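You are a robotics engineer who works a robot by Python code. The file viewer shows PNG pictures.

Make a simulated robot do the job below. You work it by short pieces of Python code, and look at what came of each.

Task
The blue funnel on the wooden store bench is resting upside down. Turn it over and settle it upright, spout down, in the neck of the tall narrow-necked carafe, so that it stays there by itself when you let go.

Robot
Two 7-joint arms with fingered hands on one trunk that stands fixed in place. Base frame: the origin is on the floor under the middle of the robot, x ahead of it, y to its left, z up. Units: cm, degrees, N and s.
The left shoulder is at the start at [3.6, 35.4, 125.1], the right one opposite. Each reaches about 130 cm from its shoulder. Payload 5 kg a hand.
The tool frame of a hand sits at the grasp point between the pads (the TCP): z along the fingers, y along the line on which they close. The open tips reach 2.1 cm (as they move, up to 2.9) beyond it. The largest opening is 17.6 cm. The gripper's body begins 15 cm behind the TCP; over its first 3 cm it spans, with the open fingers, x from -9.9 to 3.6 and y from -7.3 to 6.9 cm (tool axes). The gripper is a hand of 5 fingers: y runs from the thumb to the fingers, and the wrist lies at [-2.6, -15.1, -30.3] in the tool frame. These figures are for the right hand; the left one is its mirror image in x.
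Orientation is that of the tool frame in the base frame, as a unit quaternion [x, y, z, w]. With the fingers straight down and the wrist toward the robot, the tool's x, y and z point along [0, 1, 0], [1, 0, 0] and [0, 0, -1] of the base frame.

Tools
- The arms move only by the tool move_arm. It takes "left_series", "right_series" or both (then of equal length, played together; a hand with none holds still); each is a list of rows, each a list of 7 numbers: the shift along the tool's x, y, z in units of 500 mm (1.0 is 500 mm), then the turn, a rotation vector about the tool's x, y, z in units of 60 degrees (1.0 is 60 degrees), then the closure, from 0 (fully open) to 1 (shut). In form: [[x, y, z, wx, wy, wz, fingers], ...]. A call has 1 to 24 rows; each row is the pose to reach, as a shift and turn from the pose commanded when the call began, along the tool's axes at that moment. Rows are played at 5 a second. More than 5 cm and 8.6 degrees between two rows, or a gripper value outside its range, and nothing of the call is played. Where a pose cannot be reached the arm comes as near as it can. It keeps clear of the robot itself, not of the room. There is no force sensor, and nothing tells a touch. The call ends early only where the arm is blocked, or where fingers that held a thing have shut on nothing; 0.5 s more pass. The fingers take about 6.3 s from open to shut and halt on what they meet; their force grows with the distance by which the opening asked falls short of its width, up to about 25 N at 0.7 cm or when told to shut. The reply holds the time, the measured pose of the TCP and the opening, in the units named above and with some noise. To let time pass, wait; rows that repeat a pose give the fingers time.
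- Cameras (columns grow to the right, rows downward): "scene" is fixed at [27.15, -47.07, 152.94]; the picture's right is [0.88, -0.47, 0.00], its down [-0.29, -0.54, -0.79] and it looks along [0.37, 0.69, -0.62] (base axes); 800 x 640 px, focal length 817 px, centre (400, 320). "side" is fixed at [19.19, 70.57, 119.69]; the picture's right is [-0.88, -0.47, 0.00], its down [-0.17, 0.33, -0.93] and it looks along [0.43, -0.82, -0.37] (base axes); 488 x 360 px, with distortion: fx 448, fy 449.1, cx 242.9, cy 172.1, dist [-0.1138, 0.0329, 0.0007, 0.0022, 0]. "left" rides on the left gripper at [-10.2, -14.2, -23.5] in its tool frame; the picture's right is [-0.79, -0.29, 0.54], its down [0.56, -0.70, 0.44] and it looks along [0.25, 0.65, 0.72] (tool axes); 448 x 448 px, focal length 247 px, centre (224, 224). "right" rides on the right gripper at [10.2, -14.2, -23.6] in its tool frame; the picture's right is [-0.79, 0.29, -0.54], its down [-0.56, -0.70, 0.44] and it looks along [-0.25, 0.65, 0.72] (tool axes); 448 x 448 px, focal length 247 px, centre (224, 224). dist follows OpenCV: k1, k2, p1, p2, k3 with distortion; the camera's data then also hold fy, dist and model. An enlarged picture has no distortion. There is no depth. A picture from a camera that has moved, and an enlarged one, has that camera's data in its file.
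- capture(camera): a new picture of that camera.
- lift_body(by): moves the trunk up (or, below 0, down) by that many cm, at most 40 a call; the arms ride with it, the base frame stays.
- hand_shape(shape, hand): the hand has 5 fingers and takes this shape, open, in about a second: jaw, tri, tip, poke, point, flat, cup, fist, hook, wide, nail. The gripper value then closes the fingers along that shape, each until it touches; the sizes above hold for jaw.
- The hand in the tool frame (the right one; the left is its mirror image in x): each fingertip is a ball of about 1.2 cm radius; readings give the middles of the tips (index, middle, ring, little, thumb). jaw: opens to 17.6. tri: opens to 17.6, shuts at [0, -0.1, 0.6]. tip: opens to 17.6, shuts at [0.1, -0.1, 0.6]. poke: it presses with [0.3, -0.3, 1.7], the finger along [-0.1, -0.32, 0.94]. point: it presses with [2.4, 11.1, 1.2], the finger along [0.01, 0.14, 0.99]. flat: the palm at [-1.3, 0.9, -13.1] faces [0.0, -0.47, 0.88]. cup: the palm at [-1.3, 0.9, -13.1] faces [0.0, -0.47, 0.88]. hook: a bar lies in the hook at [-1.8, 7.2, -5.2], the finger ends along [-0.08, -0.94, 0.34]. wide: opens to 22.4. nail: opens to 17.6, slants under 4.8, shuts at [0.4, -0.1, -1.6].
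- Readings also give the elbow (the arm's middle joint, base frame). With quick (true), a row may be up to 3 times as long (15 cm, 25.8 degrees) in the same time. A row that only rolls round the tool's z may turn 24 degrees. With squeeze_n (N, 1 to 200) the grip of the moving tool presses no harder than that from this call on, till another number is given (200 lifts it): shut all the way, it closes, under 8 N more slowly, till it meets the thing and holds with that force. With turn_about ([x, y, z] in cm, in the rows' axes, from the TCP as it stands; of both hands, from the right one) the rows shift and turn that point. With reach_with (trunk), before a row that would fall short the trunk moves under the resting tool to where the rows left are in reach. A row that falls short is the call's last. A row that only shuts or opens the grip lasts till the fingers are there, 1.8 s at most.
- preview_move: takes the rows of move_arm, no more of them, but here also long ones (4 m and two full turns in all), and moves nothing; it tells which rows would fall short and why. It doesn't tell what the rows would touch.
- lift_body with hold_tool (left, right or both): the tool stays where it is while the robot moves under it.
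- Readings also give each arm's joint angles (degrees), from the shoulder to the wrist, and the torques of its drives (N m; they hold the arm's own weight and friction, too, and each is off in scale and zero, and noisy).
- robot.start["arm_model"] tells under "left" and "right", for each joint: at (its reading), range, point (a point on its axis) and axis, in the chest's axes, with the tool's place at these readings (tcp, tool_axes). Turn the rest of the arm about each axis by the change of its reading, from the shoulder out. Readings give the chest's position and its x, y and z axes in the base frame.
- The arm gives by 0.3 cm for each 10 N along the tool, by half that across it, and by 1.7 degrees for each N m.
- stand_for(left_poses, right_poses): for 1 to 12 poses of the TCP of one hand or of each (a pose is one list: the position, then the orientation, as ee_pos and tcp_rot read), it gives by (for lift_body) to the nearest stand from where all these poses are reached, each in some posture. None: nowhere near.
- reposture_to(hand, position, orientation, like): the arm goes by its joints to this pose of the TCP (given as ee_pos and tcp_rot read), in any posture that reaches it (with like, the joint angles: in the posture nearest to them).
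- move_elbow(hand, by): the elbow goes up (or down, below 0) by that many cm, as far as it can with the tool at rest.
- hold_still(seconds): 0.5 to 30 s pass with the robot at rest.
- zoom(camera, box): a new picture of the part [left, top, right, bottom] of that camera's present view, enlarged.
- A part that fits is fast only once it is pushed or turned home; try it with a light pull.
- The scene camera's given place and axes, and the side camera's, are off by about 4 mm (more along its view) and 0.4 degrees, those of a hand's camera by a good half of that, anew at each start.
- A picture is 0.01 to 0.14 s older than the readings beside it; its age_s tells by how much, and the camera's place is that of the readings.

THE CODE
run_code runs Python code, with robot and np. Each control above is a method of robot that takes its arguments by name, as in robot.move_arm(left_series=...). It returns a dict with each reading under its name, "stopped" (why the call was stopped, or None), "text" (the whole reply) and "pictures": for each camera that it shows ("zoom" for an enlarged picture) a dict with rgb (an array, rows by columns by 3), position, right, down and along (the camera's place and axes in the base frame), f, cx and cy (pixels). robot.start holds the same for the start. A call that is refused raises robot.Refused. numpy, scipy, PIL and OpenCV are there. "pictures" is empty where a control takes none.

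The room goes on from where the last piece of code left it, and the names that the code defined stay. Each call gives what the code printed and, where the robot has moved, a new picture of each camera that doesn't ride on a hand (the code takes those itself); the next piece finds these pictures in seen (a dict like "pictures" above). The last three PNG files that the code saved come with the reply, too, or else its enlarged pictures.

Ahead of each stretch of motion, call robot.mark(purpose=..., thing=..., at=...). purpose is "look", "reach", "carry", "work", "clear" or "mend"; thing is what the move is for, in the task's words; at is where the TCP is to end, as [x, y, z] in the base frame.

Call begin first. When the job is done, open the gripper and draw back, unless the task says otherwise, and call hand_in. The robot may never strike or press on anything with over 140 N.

Request:
begin()

```text
The code runs in /workdir/runs/start0.
clock: 0.0
left_ee_pos: [59.45, 29.47, 118.52]
left_tcp_rot: [0.707, 0.707, 0.001, 0.0]
left_opening: 17.57
left_shape: jaw
left_fingertips: [[-1.13, 10.01, 0.58], [1.85, 10.07, 0.69], [4.82, 10.04, -0.01], [7.42, 9.87, -3.11], [0.05, -10.12, 0.41]]
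left_joint angles: [86.4, 46.5, -43.8, 132.2, 73.2, -116.2, 69.4]
left_joint torques: [49.26, 2.26, 24.6, -6.38, -4.41, 1.83, 0.03]
left_elbow: [39.79, 70.09, 123.01]
right_ee_pos: [73.1, -22.28, 110.22]
right_tcp_rot: [0.708, 0.706, 0.0, 0.001]
right_opening: 17.55
right_shape: jaw
right_fingertips: [[1.11, 10.0, 0.62], [-1.86, 9.99, 0.75], [-4.77, 10.03, -0.04], [-7.51, 9.84, -3.18], [-0.07, -10.07, 0.43]]
right_joint angles: [71.0, 29.1, -40.2, 117.9, 45.7, -116.7, 54.2]
right_joint torques: [58.93, 2.99, 17.2, 6.87, -3.48, 2.96, 0.54]
right_elbow: [46.28, -57.74, 110.66]
trunk travel left (down, up): [-41.0, 39.1]
chest position: [3.48, 0.05, 125.14]
chest axes: [[0.9968, -0.0004, -0.0794], [0.0004, 1.0, -0.0001], [0.0794, 0.0, 0.9968]]
at 0 s; pictures: scene, side
```

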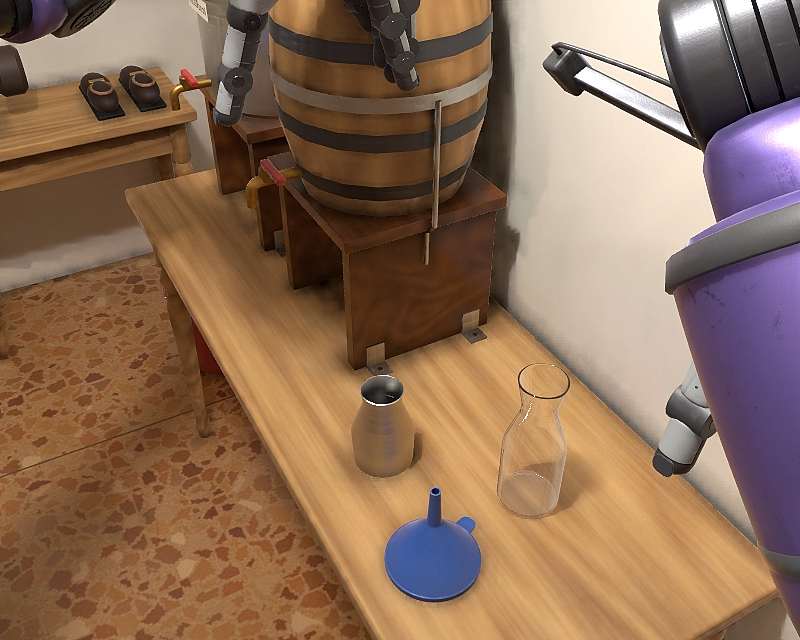

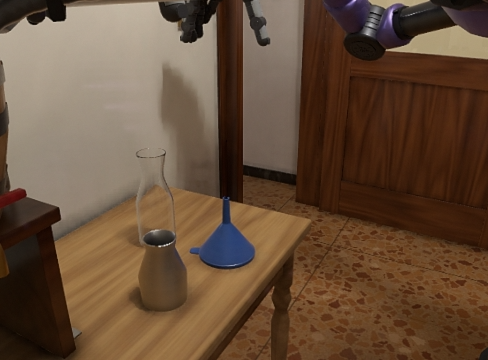

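```python
print(robot.start.keys())
print(robot.start['arm_model'])
from PIL import Image
def sv(p,name):
    Image.fromarray(np.asarray(p['rgb']).astype(np.uint8)).save(name)
for k,p in robot.start['pictures'].items():
    print(k,{a:b for a,b in p.items() if a!='rgb'})
z1=robot.zoom(camera='scene',box=[340,340,620,620])['pictures']['zoom']
z2=robot.zoom(camera='side',box=[110,135,290,315])['pictures']['zoom']
for p in (z1,z2): print({a:b for a,b in p.items() if a!='rgb'},p['rgb'].shape)
sv(z1,'z1.png');sv(z2,'z2.png')
```

```text
dict_keys(['stopped', 'text', 'clock', 'left_ee_pos', 'left_tcp_rot', 'left_opening', 'left_shape', 'left_fingertips', 'left_joint angles', 'left_joint torques', 'left_elbow', 'right_ee_pos', 'right_tcp_rot', 'right_opening', 'right_shape', 'right_fingertips', 'right_joint angles', 'right_joint torques', 'right_elbow', 'trunk travel left (down, up)', 'chest position', 'chest axes', 'pictures', 'arm_model'])
{'left': {'at': [86.36, 46.51, -43.82, 132.24, 73.17, -116.25, 69.37], 'range': [[-66.0, 170.0], [-23.0, 147.0], [-147.0, 147.0], [2.0, 144.0], [-164.0, 164.0], [-115.0, 115.0], [-172.0, 172.0]], 'point': [[0.19, 26.83, -0.05], [0.19, 35.41, -0.05], [10.49, 46.27, -0.56], [36.48, 69.87, 0.82], [38.73, 58.28, 10.38], [36.71, 31.94, 27.24], [40.42, 31.95, 23.17]], 'axis': [[0.0, -1.0, -0.0001], [0.0491, -0.0001, 0.9988], [-0.6873, -0.7255, 0.0338], [0.4889, -0.4965, -0.7173], [0.0644, 0.8405, -0.5379], [-0.6912, -0.3513, -0.6316], [-0.6741, -0.0018, 0.7387]], 'slides': [False, False, False, False, False, False, False], 'tcp': [54.56, 29.38, -1.49], 'tool_axes': [[-0.0004, 1.0, 0.002], [0.9956, 0.0002, 0.0938], [0.0938, 0.0021, -0.9956]]}, 'right': {'at': [70.98, 29.08, -40.16, 117.95, 45.68, -116.65, 54.24], 'range': [[-66.0, 170.0], [-23.0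, 147.0], [-147.0, 147.0], [2.0, 144.0], [-164.0, 164.0], [-115.0, 115.0], [-172.0, 172.0]], 'point': [[0.2, -26.84, -0.06], [0.2, -35.42, -0.06], [12.63, -42.7, -4.14], [43.61, -57.61, -11.37], [48.48, -47.52, -1.11], [51.14, -24.78, 20.29], [54.84, -24.79, 16.23]], 'axis': [[0.0, -1.0, -0.0001], [-0.3123, 0.0001, -0.95], [0.8302, -0.4861, -0.2729], [-0.1515, -0.668, 0.7286], [0.0848, 0.7256, 0.6829], [0.5987, -0.5849, 0.5472], [0.6738, -0.0016, -0.7389]], 'slides': [False, False, False, False, False, False, False], 'tcp': [68.98, -22.21, -8.44], 'tool_axes': [[0.0016, 1.0, -0.0007], [0.9956, -0.0015, 0.0934], [0.0934, -0.0008, -0.9956]]}}
scene {'position': array([ 27.15, -47.07, 152.94]), 'right': array([ 0.8804, -0.4742,  0.    ]), 'down': array([-0.2922, -0.5425, -0.7876]), 'along': array([ 0.3735,  0.6935, -0.6162]), 'f': 817.3, 'cx': 400.0, 'cy': 320.0, 'age_s': 0.041}
right {'position': array([ 59.  , -12.05, 133.9 ]), 'right': array([ 0.2853, -0.7909,  0.5414]), 'down': array([-0.7032, -0.5566, -0.4424]), 'along': array([ 0.6513, -0.2545, -0.7149]), 'f': 246.8, 'cx': 224.0, 'cy': 224.0, 'age_s': 0.025}
left {'position': array([ 45.18,  19.03, 142.01]), 'right': array([-0.2884, -0.7898, -0.5412]), 'down': array([-0.7016,  0.5589, -0.4419]), 'along': array([ 0.6516,  0.2523, -0.7154]), 'f': 246.8, 'cx': 224.0, 'cy': 224.0, 'age_s': 0.02}
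side {'position': array([ 19.19,  70.57, 119.69]), 'right': array([-0.8838, -0.4678,  0.    ]), 'down': array([-0.175 ,  0.3306, -0.9274]), 'along': array([ 0.4338, -0.8197, -0.3741]), 'f': 448.0, 'cx': 242.9, 'cy': 172.1, 'fy': 449.1, 'dist': array([-0.1138,  0.0329,  0.0007,  0.0022,  0.    ]), 'model': 'radial', 'age_s': 0.02}
{'position': array([ 27.15, -47.07, 152.94]), 'right': array([ 0.8804, -0.4742,  0.    ]), 'down': array([-0.2922, -0.5425, -0.7876]), 'along': array([ 0.3735,  0.6935, -0.6162]), 'f': 1868.0, 'cx': 217.1, 'cy': -45.7, 'age_s': 0.041} (640, 800, 3)
{'position': array([ 19.19,  70.57, 119.69]), 'right': array([-0.8838, -0.4678,  0.    ]), 'down': array([-0.175 ,  0.3306, -0.9274]), 'along': array([ 0.4338, -0.8197, -0.3741]), 'f': 879.3, 'cx': 330.9, 'cy': 73.4, 'age_s': 0.02} (360, 488, 3)
at 0 s; pictures: z1.png, z2.png
```

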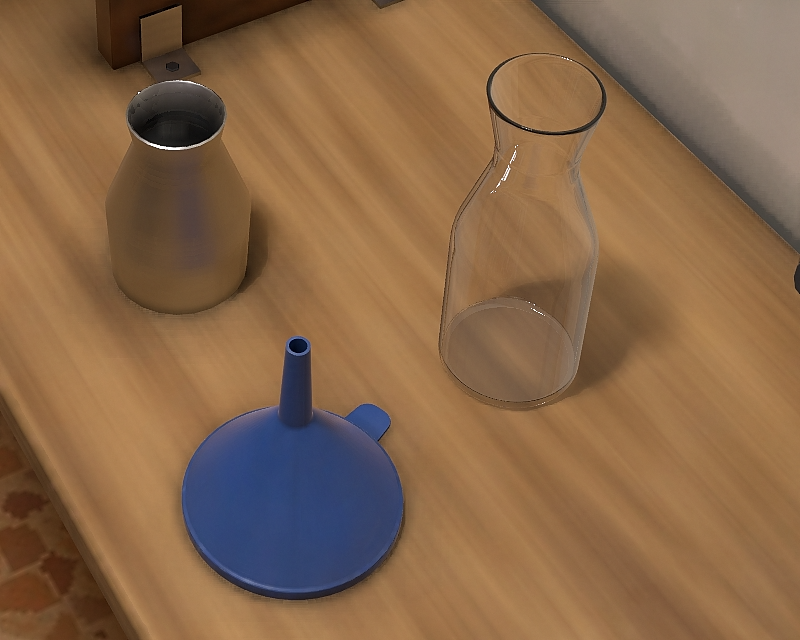

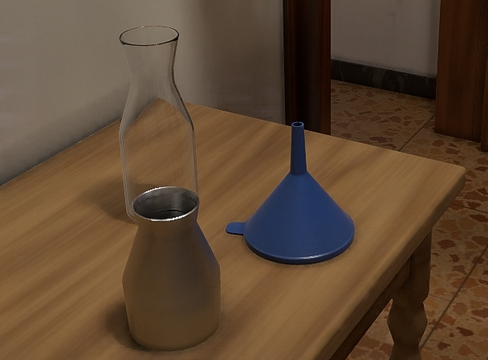

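```python
def ray(p,u,v):
    d=p['along']+p['right']*(u-p['cx'])/p['f']+p['down']*(v-p['cy'])/p.get('fy',p['f'])
    return np.array(p['position']),d/np.linalg.norm(d)
def tri(*rs):
    A=np.zeros((3,3));b=np.zeros(3)
    for o,d in rs:
        M=np.eye(3)-np.outer(d,d);A+=M;b+=M@o
    x=np.linalg.solve(A,b)
    return x,[round(float(np.linalg.norm(np.cross(x-o,d))),2) for o,d in rs]
def proj(p,X):
    d=np.asarray(X)-p['position'];z=d@p['along']
    return np.stack([p['cx']+p['f']*(d@p['right'])/z,p['cy']+p.get('fy',p['f'])*(d@p['down'])/z],-1)
def onz(p,u,v,z):
    o,d=ray(p,u,v);return o+d*(z-o[2])/d[2]
np.set_printoptions(precision=2,suppress=True)
print('tip',tri(ray(z1,298,345.5),ray(z2,297.5,124)))
print('mouth',tri(ray(z1,546.5,93.5),ray(z2,149,36)))
print('jug',tri(ray(z1,176,114.5),ray(z2,165.5,203)))
print('tab',tri(ray(z1,371,418),ray(z2,235,227)))
for k in ('left','right'):
    Image.fromarray(robot.start['pictures'][k]['rgb']).resize((896,896),Image.LANCZOS).save(k+'.png')
```

```text
tip (array([58.59,  3.11, 82.86]), [0.0, 0.0])
mouth (array([74.14,  5.74, 90.29]), [0.06, 0.06])
jug (array([61.09, 20.74, 82.42]), [0.0, 0.0])
tab (array([64.93,  5.56, 70.69]), [0.06, 0.06])
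at 0 s; pictures: left.png, right.png
```

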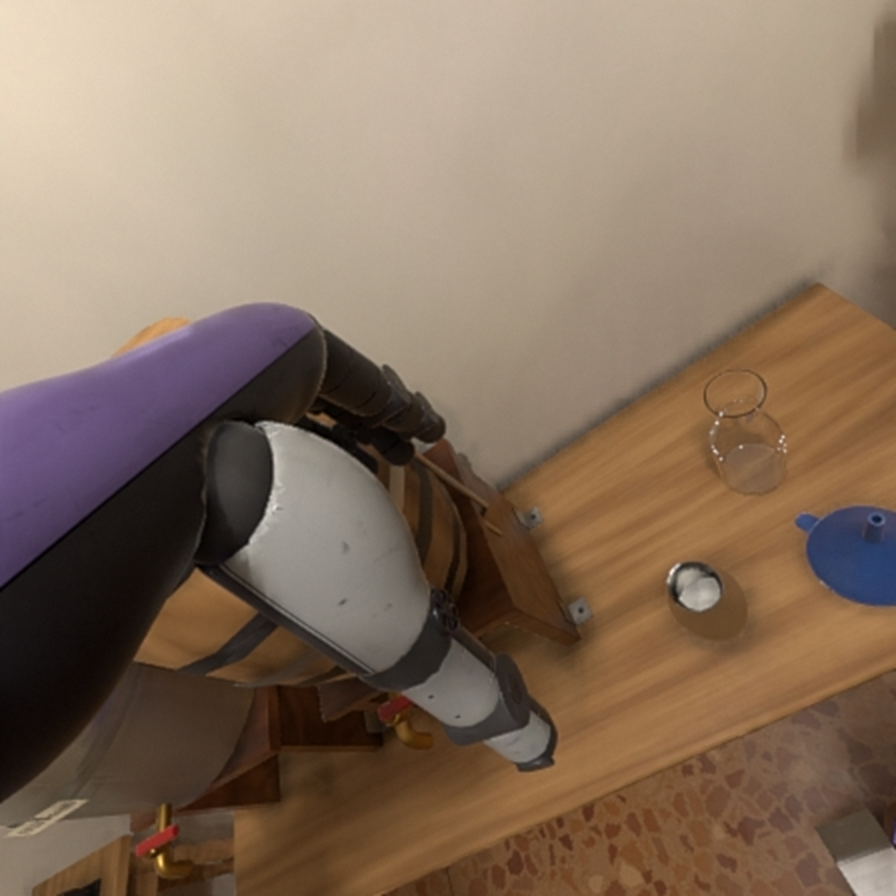

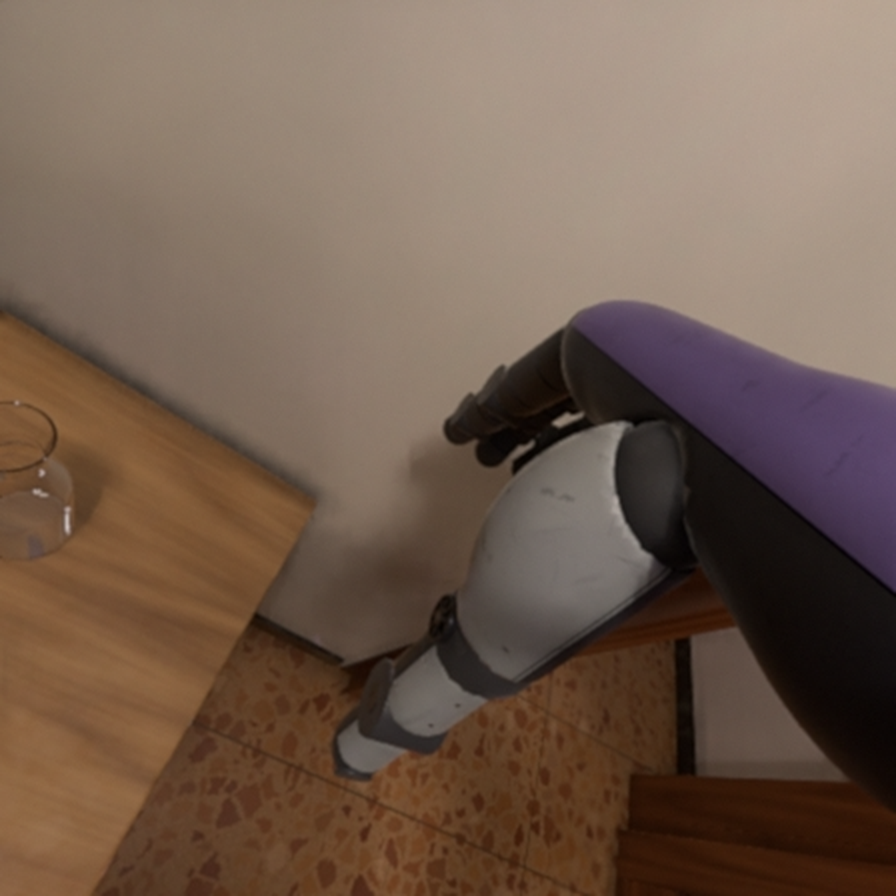

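```python
za=robot.zoom(camera='scene',box=[360,480,510,605])['pictures']['zoom']
zb=robot.zoom(camera='side',box=[178,192,278,272])['pictures']['zoom']
zc=robot.zoom(camera='side',box=[105,142,205,222])['pictures']['zoom']
import cv2
def circ(c,r,n=np.array([0,0,1.]),N=72):
    n=np.asarray(n,float);n=n/np.linalg.norm(n)
    a=np.cross(n,[1,0,0.]) if abs(n[0])<.9 else np.cross(n,[0,1,0.]);a/=np.linalg.norm(a);b=np.cross(n,a)
    t=np.linspace(0,2*np.pi,N)[:,None]
    return np.asarray(c)+r*(a*np.cos(t)+b*np.sin(t))
def over(p,curves,name,s=1):
    im=cv2.resize(np.asarray(p['rgb']).astype(np.uint8),None,fx=s,fy=s,interpolation=cv2.INTER_CUBIC)
    for c in curves:
        for q in proj(p,c).reshape(-1,2):
            cv2.circle(im,(int(round(q[0]*s)),int(round(q[1]*s))),1,(0,255,0),-1)
    Image.fromarray(im).save(name)
F=np.array([58.59,3.11]);C=np.array([74.14,5.74])
cs=[circ([*F,82.86],.6),circ([*F,78.2],.9),circ([*F,71.2],5.9),circ([*F,70.5],5.9),circ([*C,90.29],3.0),circ([*C,86.5],2.3),circ([*C,70.5],4)]
over(za,cs,'a.png');over(zb,cs,'b.png',2);over(zc,cs,'c.png',2)
S=robot.start['pictures']['scene']
for uv in [(125,190),(375,638),(778,590),(497,303),(352,370),(488,322)]: print(uv,onz(S,*uv,70.5))
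print(onz(z2,466,168,70.5),onz(z2,190,103,70.5))
```

```text
(125, 190) [ 47.93 110.67  70.5 ]
(375, 638) [47.96 -2.67 70.5 ]
(778, 590) [ 91.51 -19.32  70.5 ]
(497, 303) [93.68 42.06 70.5 ]
(352, 370) [64.86 38.32 70.5 ]
(488, 322) [89.51 38.44 70.5 ]
[ 48.17 -18.29  70.5 ] [ 88.31 -18.46  70.5 ]
at 0 s; pictures: a.png, b.png, c.png
```

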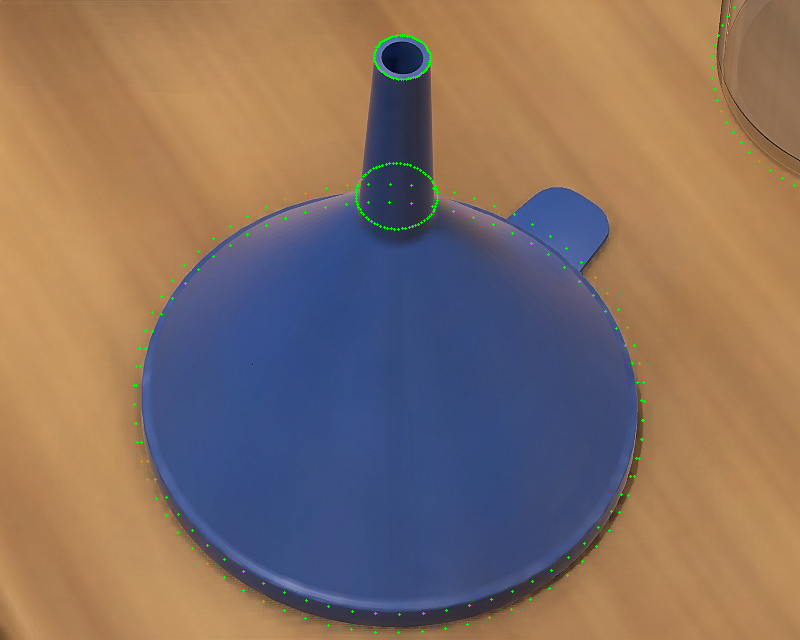

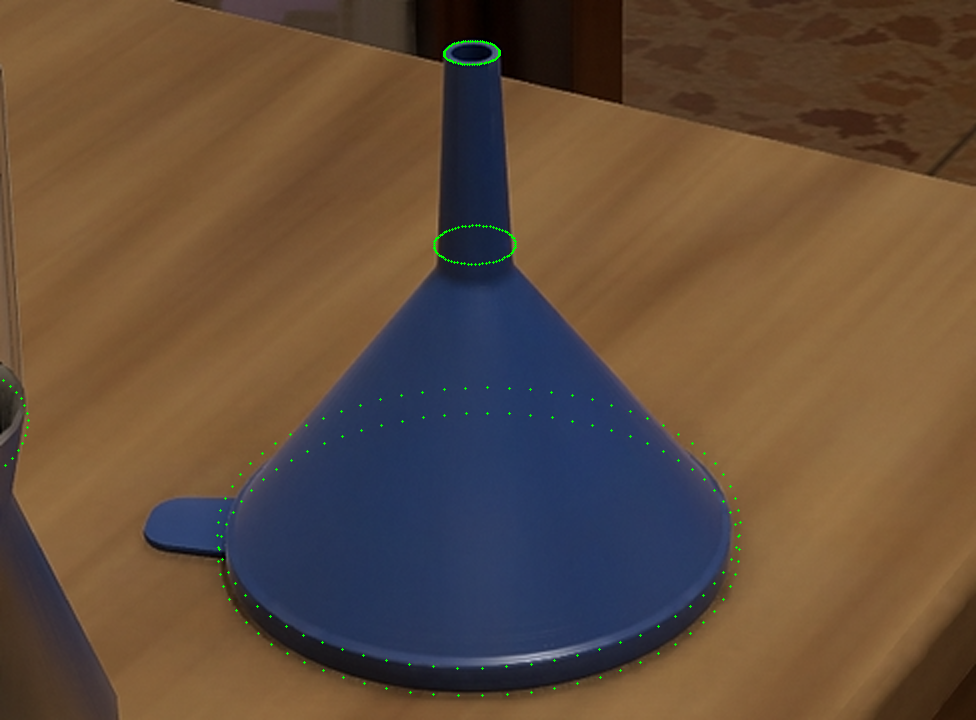

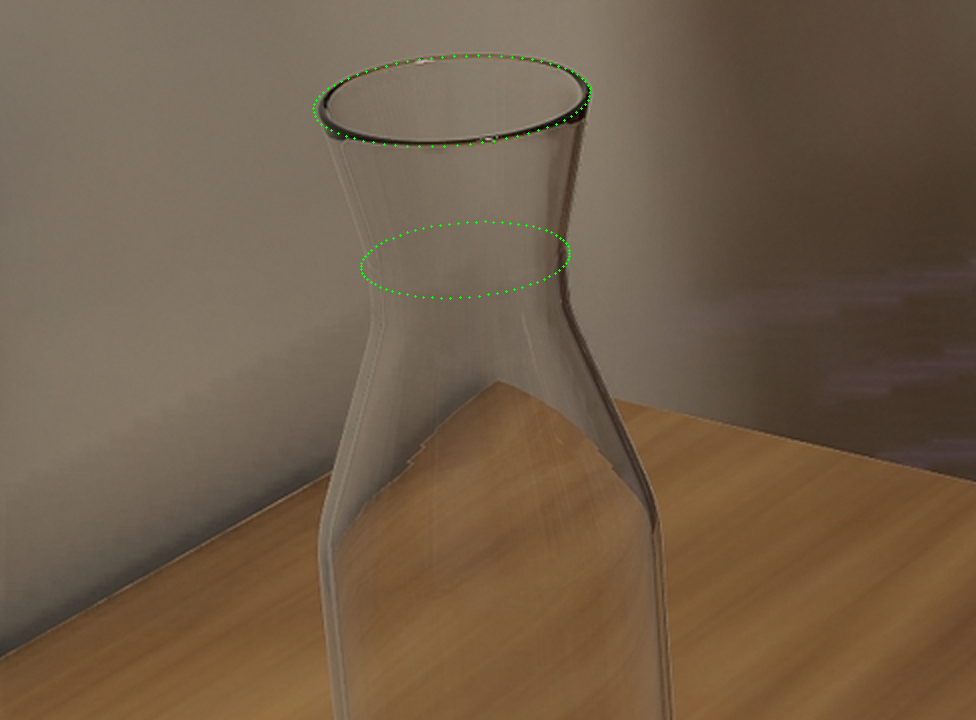

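```python
from scipy.spatial.transform import Rotation as Ro, Slerp
from scipy.optimize import least_squares
st=robot.start
AM=st['arm_model']
def fk(h,q,r=st):
    m=AM[h];R=np.eye(3);t=np.zeros(3);pts=[]
    for i in range(7):
        p=np.array(m['point'][i]);a=np.array(m['axis'][i]);a=a/np.linalg.norm(a)
        pts.append(R@p+t)
        Ri=Ro.from_rotvec(a*np.radians(q[i]-m['at'][i])).as_matrix()
        t=t+R@(p-Ri@p);R=R@Ri
    Cc=np.array(r['chest axes']).T;c=np.array(r['chest position'])
    return Cc@(R@np.array(m['tcp'])+t)+c, Cc@R@np.array(m['tool_axes']).T, np.array(pts)@Cc.T+c
for h in ('left','right'):
    p,R,pts=fk(h,st[h+'_joint angles']);print(h,p,st[h+'_ee_pos'],'\n',R,'\n',pts[[1,3,5]])
L=st['pictures']['left']
print(proj(L,[58.59,3.11,82.86])*2,proj(L,[74.14,5.74,90.29])*2)
zl=robot.zoom(camera='left',box=[318,175,448,305])['pictures']['zoom']
cs=[circ([*F,82.86],.6,N=20),circ([*F,71.1],5.72),circ([*C,90.29],2.95),circ([61.09,20.74,82.42],2.75)]
over(zl,cs,'a.png',2)
zr=robot.zoom(camera='right',box=[0,190,100,290])['pictures']['zoom']
over(zr,cs,'b.png',2)
```

```text
left [ 57.78  29.37 119.38] [59.45, 29.47, 118.52] 
 [[ 0.    1.    0.01]
 [ 1.   -0.    0.  ]
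 [ 0.    0.01 -1.  ]] 
 [[  3.68  35.46 125.07]
 [ 39.94  69.9  123.08]
 [ 42.25  31.99 149.42]]
right [ 71.56 -22.24 111.22] [73.1, -22.28, 110.22] 
 [[ 0.    1.    0.01]
 [ 1.   -0.   -0.  ]
 [-0.    0.01 -1.  ]] 
 [[  3.66 -35.37 125.07]
 [ 46.02 -57.59 110.37]
 [ 56.1  -24.75 141.3 ]]
[875.29 530.19] [731.23 402.03]
at 0 s; pictures: a.png, b.png
```

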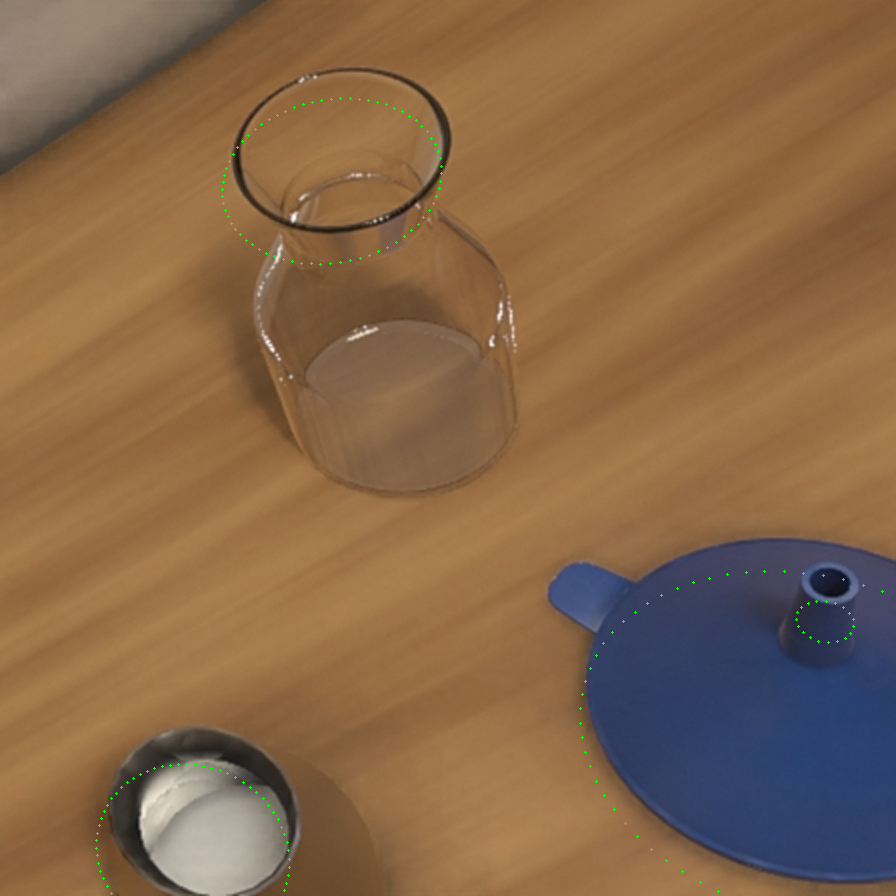

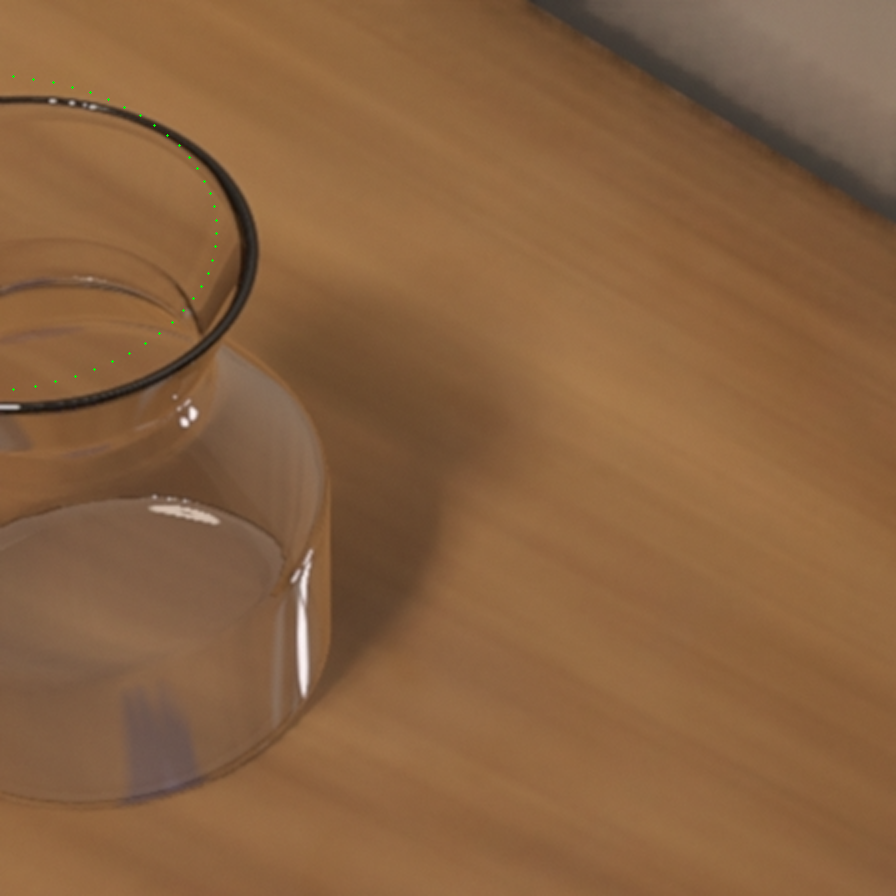

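```python
def pose(r,h): return np.array(r[h+'_ee_pos']),Ro.from_quat(r[h+'_tcp_rot']).as_matrix()
def tips(r,h):
    p,R=pose(r,h);return np.array(r[h+'_fingertips'])@R.T+p
def balls(p,T,r=1.2): return [circ(t,r,t-p['position'],N=30) for t in T]
TL,TR=tips(st,'left'),tips(st,'right')
zs1=robot.zoom(camera='scene',box=[200,0,440,150])['pictures']['zoom']
zs2=robot.zoom(camera='scene',box=[610,380,750,490])['pictures']['zoom']
zs3=robot.zoom(camera='side',box=[165,0,285,70])['pictures']['zoom']
over(zs1,balls(zs1,TL),'a.png',1.5);over(zs2,balls(zs2,TR),'b.png');over(zs3,balls(zs3,TR),'c.png',2)
```

```text
at 0 s; pictures: a.png, b.png, c.png
```

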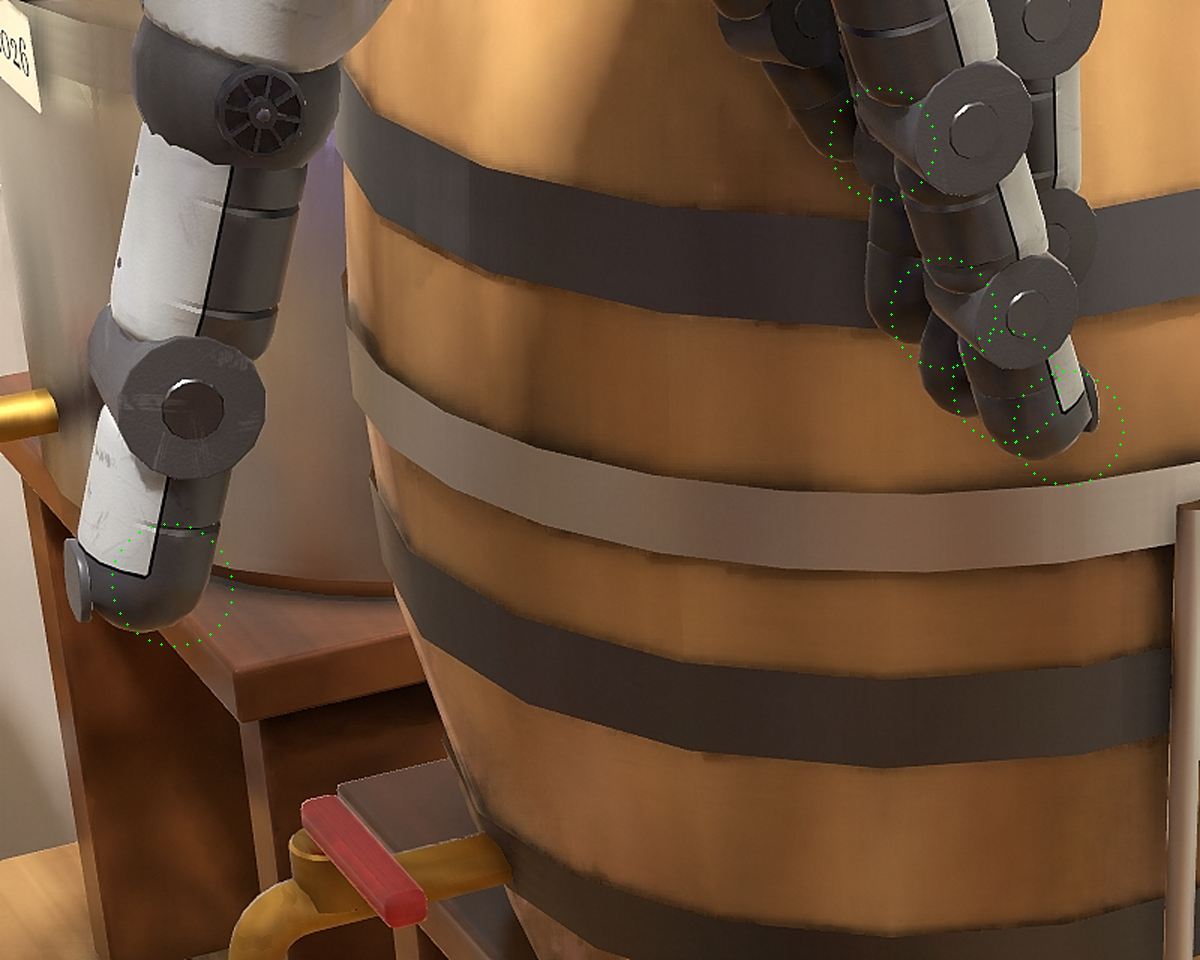

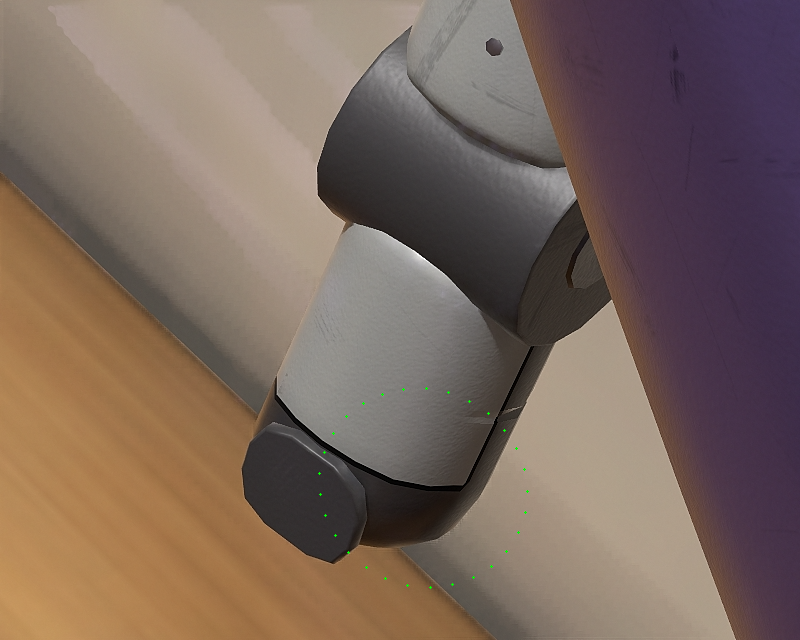

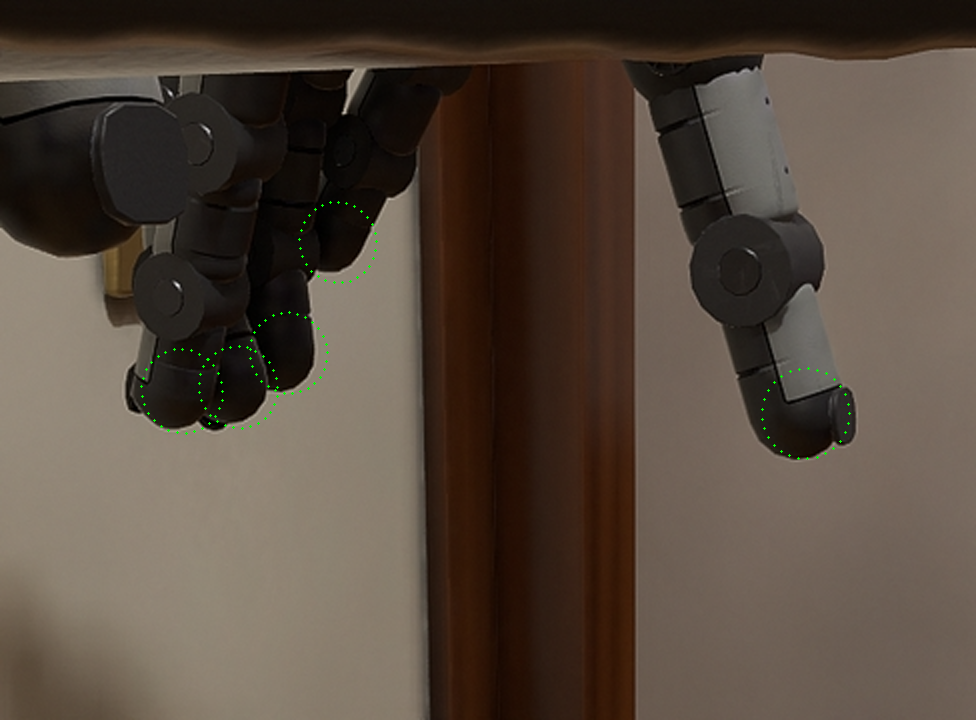

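```python
CAM=['scene','side','left','right']
def corr(p,x):
    B=np.array([p['right'],p['down'],p['along']]).T
    B2=B@Ro.from_rotvec(np.radians(x[3:6])).as_matrix()
    q=dict(p);q['position']=p['position']+B@x[:3];q['right'],q['down'],q['along']=B2.T;return q
# obs: cam, pic, name or known point, uv, sigma(cm)
OBS=[('scene',z1,'tip',(298,345.5),.06),('side',z2,'tip',(297.5,124),.08),('left',zl,'tip',(829/2,583/2),.1),
('scene',z1,'mouth',(546.5,93.5),.08),('side',z2,'mouth',(149,36),.08),('left',zl,'mouth',(342/2,151/2),.12),('right',zr,'mouth',(44/2,256/2),.25),
('scene',z1,'jug',(176,114.5),.08),('side',z2,'jug',(165.5,203),.08),('left',zl,'jug',(203/2,814/2),.15),
('scene',zs1,TL[4],(146/1.5,570/1.5),.2),('scene',zs1,TL[0],(1033/1.5,405/1.5),.2),('scene',zs2,TR[4],(380,440),.2),
('side',zs3,TR[4],(800/2,412/2),.2),('side',zs3,TR[0],(177/2,387/2),.2)]
def bundle(OBS,init):
    names=list(init)
    def res(x):
        r=[]
        for i,c in enumerate(CAM):
            s=np.array([.4,.4,.6,.4,.4,.4])*(1 if i<2 else .55)*.75
            r+=list(x[6*i:6*i+6]/s)
        for c,p,X,uv,s in OBS:
            i=CAM.index(c);q=corr(p,x[6*i:6*i+6])
            if isinstance(X,str): j=names.index(X);X=x[24+3*j:27+3*j]
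            r+=list((proj(q,X)-uv)/q['f']*((X-q['position'])@q['along'])/s)
        return np.array(r)
    o=least_squares(res,np.r_[np.zeros(24),np.concatenate([init[n] for n in names])])
    sd=np.sqrt(np.diag(np.linalg.inv(o.jac.T@o.jac)))
    X={c:o.x[6*i:6*i+6] for i,c in enumerate(CAM)};P={n:o.x[24+3*j:27+3*j] for j,n in enumerate(names)}
    print(X,P,sd[24:],o.fun[24:],sep='\n');return X,P
CX,P=bundle(OBS,dict(tip=[58.6,3.1,82.9],mouth=[74.1,5.7,90.3],jug=[61.1,20.7,82.4]))
def ik(h,p,R,q0,r=st,w=0.002):
    rg=np.array(AM[h]['range']);q0=np.clip(q0,rg[:,0]+.5,rg[:,1]-.5)
    def res(q):
        a,B,_=fk(h,q,r);return np.r_[a-p,Ro.from_matrix(B@R.T).as_rotvec()*40,(q-q0)*w]
    o=least_squares(res,q0,bounds=(rg[:,0],rg[:,1]));return o.x,np.linalg.norm(o.fun[:6])
def Rside(psi,up):
    z=np.array([np.cos(np.radians(psi)),np.sin(np.radians(psi)),0]);x=np.array([0,0,1.*up]);return np.array([x,np.cross(z,x),z]).T
def lin(p0,R0,p1,R1,n):
    s=Slerp([0,1],Ro.from_matrix([R0,R1]));return [(np.array(p0)+(np.array(p1)-p0)*t,s(t).as_matrix()) for t in np.linspace(0,1,n+1)[1:]]
def rows(p0,R0,path,g):
    g=np.broadcast_to(g,len(path))
    return [[*map(float,R0.T@(p-p0)/50),*map(float,np.degrees(Ro.from_matrix(R0.T@R).as_rotvec())/60),float(gi)] for (p,R),gi in zip(path,g)]
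pR,RR=pose(st,'right');pL,RL=pose(st,'left')
for psi in (-15,0,15,30):
    path=lin(pR,RR,[59.3,3,80],Rside(psi,-1),20)
    q=np.array(st['right_joint angles'])
    for p,R in path: q,e=ik('right',p,R,q)
    print(psi,q,round(e,2),fk('right',q)[2][[3,5]].ravel())
    print(robot.preview_move(right_series=rows(pR,RR,path,0))['text'])
```

```text
{'scene': array([ 0.16,  0.19, -0.16, -0.19,  0.32,  0.1 ]), 'side': array([ 0.02, -0.05,  0.25, -0.01,  0.04,  0.07]), 'left': array([-0.03,  0.18, -0.18, -0.17,  0.03,  0.12]), 'right': array([ 0.02, -0.04,  0.05,  0.03,  0.03,  0.02])}
{'tip': array([58.95,  2.43, 82.55]), 'mouth': array([74.52,  5.  , 90.01]), 'jug': array([61.54, 20.03, 82.04])}
[0.14 0.14 0.17 0.15 0.13 0.16 0.15 0.15 0.19]
[ 0.31 -0.17 -0.46  0.03  0.58  0.68 -0.26  0.34  0.24 -0.12 -0.55 -0.26
  0.23 -0.38  0.19  0.06  0.17 -0.07 -0.37  0.31 -0.62 -0.69  0.34  0.16
 -0.21  0.53  0.22 -0.07 -0.08  0.39]
-15 [  71.78    5.71 -131.38  115.5   -35.56 -104.37   25.59] 0.0 [ 49.07 -37.62 104.15  26.16  -3.73  82.62]
every row is in reach
right fingertips at the last pose, as now bent (base frame): [[62.3, 12.5, 79.0], [62.4, 12.5, 82.0], [61.8, 12.8, 84.9], [58.6, 13.3, 87.6], [56.9, -6.8, 80.1]]
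0 [  67.08   21.48 -125.71  119.7   -51.53  -79.72   21.59] 0.0 [ 45.18 -50.9  101.83  29.03 -12.07  82.62]
every row is in reach
right fingertips at the last pose, as now bent (base frame): [[59.7, 13.0, 79.0], [59.9, 13.0, 82.0], [59.2, 13.1, 84.9], [56.0, 12.8, 87.6], [59.6, -7.1, 80.1]]
15 [  58.89   36.26 -112.69  119.87  -65.6   -48.74   24.8 ] 0.0 [ 37.51 -62.17  99.77  33.97 -19.39  82.62]
every row is in reach
right fingertips at the last pose, as now bent (base frame): [[57.1, 12.8, 79.0], [57.2, 12.9, 82.0], [56.5, 12.8, 84.9], [53.5, 11.7, 87.6], [62.2, -6.6, 80.1]]
30 [ 49.16  44.32 -95.29 115.99 -96.25 -20.69  51.85] 0.0 [ 30.67 -67.64  97.98  40.62 -25.19  82.62]
every row is in reach
right fingertips at the last pose, as now bent (base frame): [[54.7, 12.0, 79.0], [54.8, 12.0, 82.0], [54.1, 11.8, 84.9], [51.5, 9.9, 87.6], [64.6, -5.5, 80.1]]
at 0 s; pictures: scene, side
```

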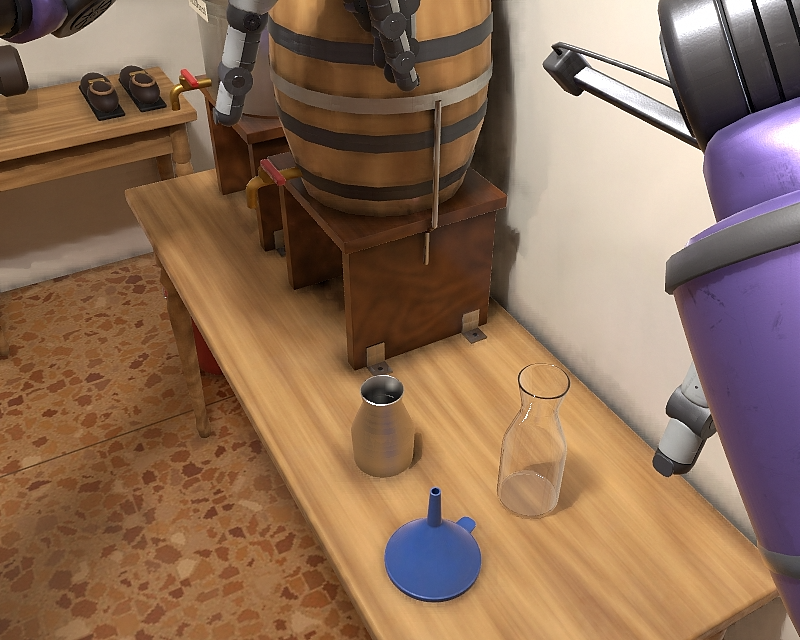

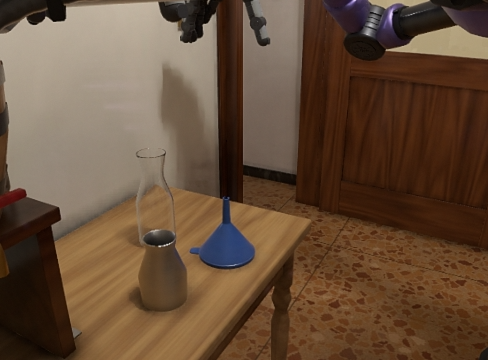

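```python
AX=np.array([0,.6,.8])
def flip(p0,R0,p1,sgn,dyaw,n):
    out=[]
    for t in np.linspace(0,1,n+1)[1:]:
        R=Ro.from_euler('z',dyaw*t,degrees=True).as_matrix()@R0@Ro.from_rotvec(AX*sgn*np.pi*t).as_matrix()
        out.append((np.array(p0)+(np.array(p1)-np.array(p0))*t,R))
    return out
G=np.array([58.9,2.4,79.75])
for psi,sgn,dy in [(10,1,0),(10,1,-20),(10,-1,0),(10,-1,-15)]:
    Rg=Rside(psi,-1)
    pre=G-Rg[:,2]*7+[0,0,1]
    path=lin(pR,RR,pre,Rg,8)+[(G,Rg),(G+[0,0,8],Rg)]+flip(G+[0,0,8],Rg,[59,3,95.5],sgn,dy,12)
    q=np.array(st['right_joint angles'])
    print('---',psi,sgn,dy)
    for i,(p,R) in enumerate(path):
        q,e=ik('right',p,R,q)
        if i in(7,8,12,15,18,21):print(i,q,round(e,2),fk('right',q)[2][[3,5]].ravel())
    # long rows: keep rotation vectors continuous
    rw=rows(pR,RR,path,0)
    try: print(robot.preview_move(right_series=rw)['text'])
    except Exception as ex: print(ex)
for yaw in (0,-20,-35):
    Rl=Ro.from_euler('z',yaw,degrees=True).as_matrix()@RL
    path=lin(pL,RL,[59,3,112],Rl,6)+[(np.array(a),Rl) for a in ([59,3,105.5],[74.5,5,105],[74.5,5,95],[74.5,5,107])]
    q=np.array(st['left_joint angles'])
    for i,(p,R) in enumerate(path):
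        q,e=ik('left',p,R,q)
        if i>=6:print(i,q,round(e,2),fk('left',q)[2][[3,5]].ravel())
    print(robot.preview_move(left_series=rows(pL,RL,path,0))['text'])
Sc=corr(S,CX['scene']);Lc=corr(L,CX['left'])
print('tap lever',tri(ray(Sc,273,172),ray(Lc,396/2,710/2)))
for z in (90,92,94): print(z,onz(Sc,345,247,z),onz(Sc,505,197,z),onz(Sc,268,157,z))
over(Sc,[circ([78,51,108],16),circ([78,51,93],13)],'a.png')
```

```text
--- 10 1 0
7 [  61.84   32.04 -124.58  126.94  -63.07  -67.32   19.  ] 0.0 [ 39.83 -59.31 100.11  24.82 -18.92  83.37]
8 [  64.97   30.91 -121.98  120.58  -60.77  -62.38   24.69] 0.0 [ 41.66 -58.36 101.99  31.71 -17.7   82.37]
12 [  66.54   40.27 -107.46  133.09  -46.85  -53.13   56.79] 0.0 [ 39.03 -64.97 105.66  34.39 -20.04  95.85]
15 [ 58.46  46.43 -93.47 132.4  -42.81 -41.53  96.78] 0.0 [ 33.77 -69.02 103.49  38.12 -23.36  97.73]
18 [ 44.9   47.91 -77.88 128.99 -40.59 -30.69 135.1 ] 0.0 [ 28.01 -70.01  98.39  40.74 -25.64  96.03]
21 [ 28.96  43.64 -62.61 126.24 -34.21 -22.46 165.11] 0.0 [ 21.54 -67.46  91.08  40.71 -25.44  92.88]
every row is in reach
right fingertips at the last pose, as now bent (base frame): [[68.9, 2.6, 96.7], [68.9, 2.7, 93.7], [68.9, 1.9, 90.8], [68.3, -1.2, 88.1], [48.9, 4.5, 95.6]]
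--- 10 1 -20
7 [  61.84   32.04 -124.58  126.94  -63.07  -67.32   19.  ] 0.0 [ 39.83 -59.31 100.11  24.82 -18.92  83.37]
8 [  64.97   30.91 -121.98  120.58  -60.77  -62.38   24.69] 0.0 [ 41.66 -58.36 101.99  31.71 -17.7   82.37]
12 [  64.14   37.34 -106.4   133.67  -44.84  -60.56   52.59] 0.0 [ 39.5  -62.86 103.52  32.51 -17.81  95.85]
15 [ 54.38  41.25 -92.9  134.81 -41.02 -57.18  89.27] 0.0 [ 34.42 -65.53  99.6   33.91 -19.35  97.73]
18 [ 40.92  41.51 -80.42 133.57 -42.23 -54.36 127.51] 0.0 [ 28.18 -65.75  93.76  33.98 -19.94  96.03]
21 [ 25.73  35.79 -69.49 131.15 -46.86 -52.49 164.56] 0.0 [ 20.76 -61.78  86.15  32.09 -17.47  92.88]
every row is in reach
right fingertips at the last pose, as now bent (base frame): [[68.1, -0.8, 96.7], [68.1, -0.8, 93.7], [67.9, -1.4, 90.8], [66.2, -4.2, 88.1], [50.0, 7.9, 95.6]]
--- 10 -1 0
7 [  61.84   32.04 -124.58  126.94  -63.07  -67.32   19.  ] 0.0 [ 39.83 -59.31 100.11  24.82 -18.92  83.37]
8 [  64.97   30.91 -121.98  120.58  -60.77  -62.38   24.69] 0.0 [ 41.66 -58.36 101.99  31.71 -17.7   82.37]
12 [  76.51   26.64 -130.17  125.83  -54.02  -70.59  -18.13] 0.0 [ 46.76 -55.26 109.23  31.69 -17.51  87.23]
15 [  84.34   22.46 -140.11  122.96  -54.1   -75.86  -52.81] 0.0 [ 49.58 -52.29 114.62  34.3  -19.78  85.53]
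18 [  92.96   21.41 -147.    122.88  -53.34  -77.4   -89.23] 0.0 [ 50.8  -51.75 121.35  38.03 -23.1   87.4 ]
21 [ 100.05   25.77 -147.    126.23  -52.42  -72.88 -132.03] 0.0 [ 49.52 -55.3  127.05  40.71 -25.44  92.88]
every row is in reach
right fingertips at the last pose, as now bent (base frame): [[68.9, 2.6, 96.7], [68.9, 2.7, 93.7], [68.9, 1.9, 90.8], [68.3, -1.2, 88.1], [48.9, 4.5, 95.6]]
--- 10 -1 -15
7 [  61.84   32.04 -124.58  126.94  -63.07  -67.32   19.  ] 0.0 [ 39.83 -59.31 100.11  24.82 -18.92  83.37]
8 [  64.97   30.91 -121.98  120.58  -60.77  -62.38   24.69] 0.0 [ 41.66 -58.36 101.99  31.71 -17.7   82.37]
12 [  74.85   24.67 -128.95  125.83  -51.29  -75.21  -20.9 ] 0.0 [ 46.95 -53.63 107.82  30.43 -15.68  87.23]
15 [  81.52   18.96 -137.93  123.53  -47.65  -84.72  -57.67] 0.0 [ 49.99 -49.29 112.25  31.58 -16.37  85.53]
18 [  91.44   13.49 -147.    125.15  -40.64  -93.54  -93.06] 0.0 [ 52.49 -45.1  120.03  33.37 -18.52  87.4 ]
21 [  98.13   15.14 -147.    130.63  -35.4   -95.74 -137.32] 0.0 [ 52.45 -46.51 125.73  33.98 -19.74  92.88]
every row is in reach
right fingertips at the last pose, as now bent (base frame): [[68.4, 0.0, 96.7], [68.4, 0.1, 93.7], [68.3, -0.6, 90.8], [66.8, -3.5, 88.1], [49.6, 7.1, 95.6]]
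6 [  89.04   19.84  -71.4   124.65   57.2  -112.15   91.62] 0.0 [ 51.76  49.1  122.3   43.88   5.58 135.75]
7 [ 89.32  22.43 -72.8  106.96  53.16 -99.25  75.5 ] 0.0 [ 51.11  51.24 122.5   59.38   7.58 135.25]
8 [ 83.12  23.63 -77.61 108.26  46.3  -94.35  77.93] 0.0 [ 50.2   52.16 117.16  59.38   7.58 125.25]
9 [  90.57   22.1   -71.85  106.4    54.43 -100.18   74.94] 0.0 [ 51.24  50.98 123.59  59.38   7.58 137.25]
every row is in reach
left fingertips at the last pose, as now bent (base frame): [[84.3, 3.9, 106.4], [84.3, 6.9, 106.3], [84.4, 9.8, 107.0], [84.1, 12.5, 110.2], [64.2, 5.0, 106.6]]
6 [  81.17   23.56  -62.91  126.41   55.73 -104.15   67.88] 0.0 [ 49.99  52.39 116.47  45.68  10.6  135.75]
7 [ 81.54  24.81 -63.03 107.6   54.18 -92.42  51.76] 0.0 [ 49.67  53.41 116.84  61.18  12.6  135.25]
8 [ 74.84  26.47 -67.19 108.9   47.42 -86.64  52.91] 0.0 [ 47.85  54.66 111.46  61.18  12.6  125.25]
9 [ 82.93  24.4  -62.24 107.04  55.47 -93.48  51.48] 0.0 [ 49.98  53.1  117.98  61.18  12.6  137.25]
every row is in reach
left fingertips at the last pose, as now bent (base frame): [[83.4, 0.5, 106.4], [84.4, 3.3, 106.3], [85.5, 6.0, 107.0], [86.1, 8.7, 110.2], [64.9, 8.4, 106.6]]
6 [ 78.22  26.47 -59.2  125.56  60.1  -95.99  51.27] 0.0 [ 48.6   54.86 114.56  48.1   13.79 135.75]
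7 [ 78.83  26.17 -59.   105.74  60.21 -86.58  34.42] 0.0 [ 48.81  54.63 115.02  63.6   15.79 135.25]
8 [ 71.89  27.87 -62.61 107.03  53.9  -80.49  34.56] 0.0 [ 46.69  55.89 109.66  63.6   15.79 125.25]
9 [ 80.29  25.77 -58.34 105.18  61.44 -87.7   34.34] 0.0 [ 49.18  54.32 116.18  63.6   15.79 137.25]
every row is in reach
left fingertips at the last pose, as now bent (base frame): [[81.9, -1.7, 106.4], [83.6, 0.8, 106.3], [85.4, 3.1, 107.0], [86.7, 5.5, 110.2], [66.1, 10.8, 106.6]]
tap lever (array([59.92, 49.42, 99.34]), [0.29, 0.29])
90 [66.67 40.86 90.  ] [94.36 41.8  90.  ] [67.21 71.61 90.  ]
92 [65.41 38.06 92.  ] [92.22 38.97 92.  ] [65.94 67.83 92.  ]
94 [64.16 35.25 94.  ] [90.09 36.13 94.  ] [64.66 64.04 94.  ]
at 0 s; pictures: scene, side, a.png
```

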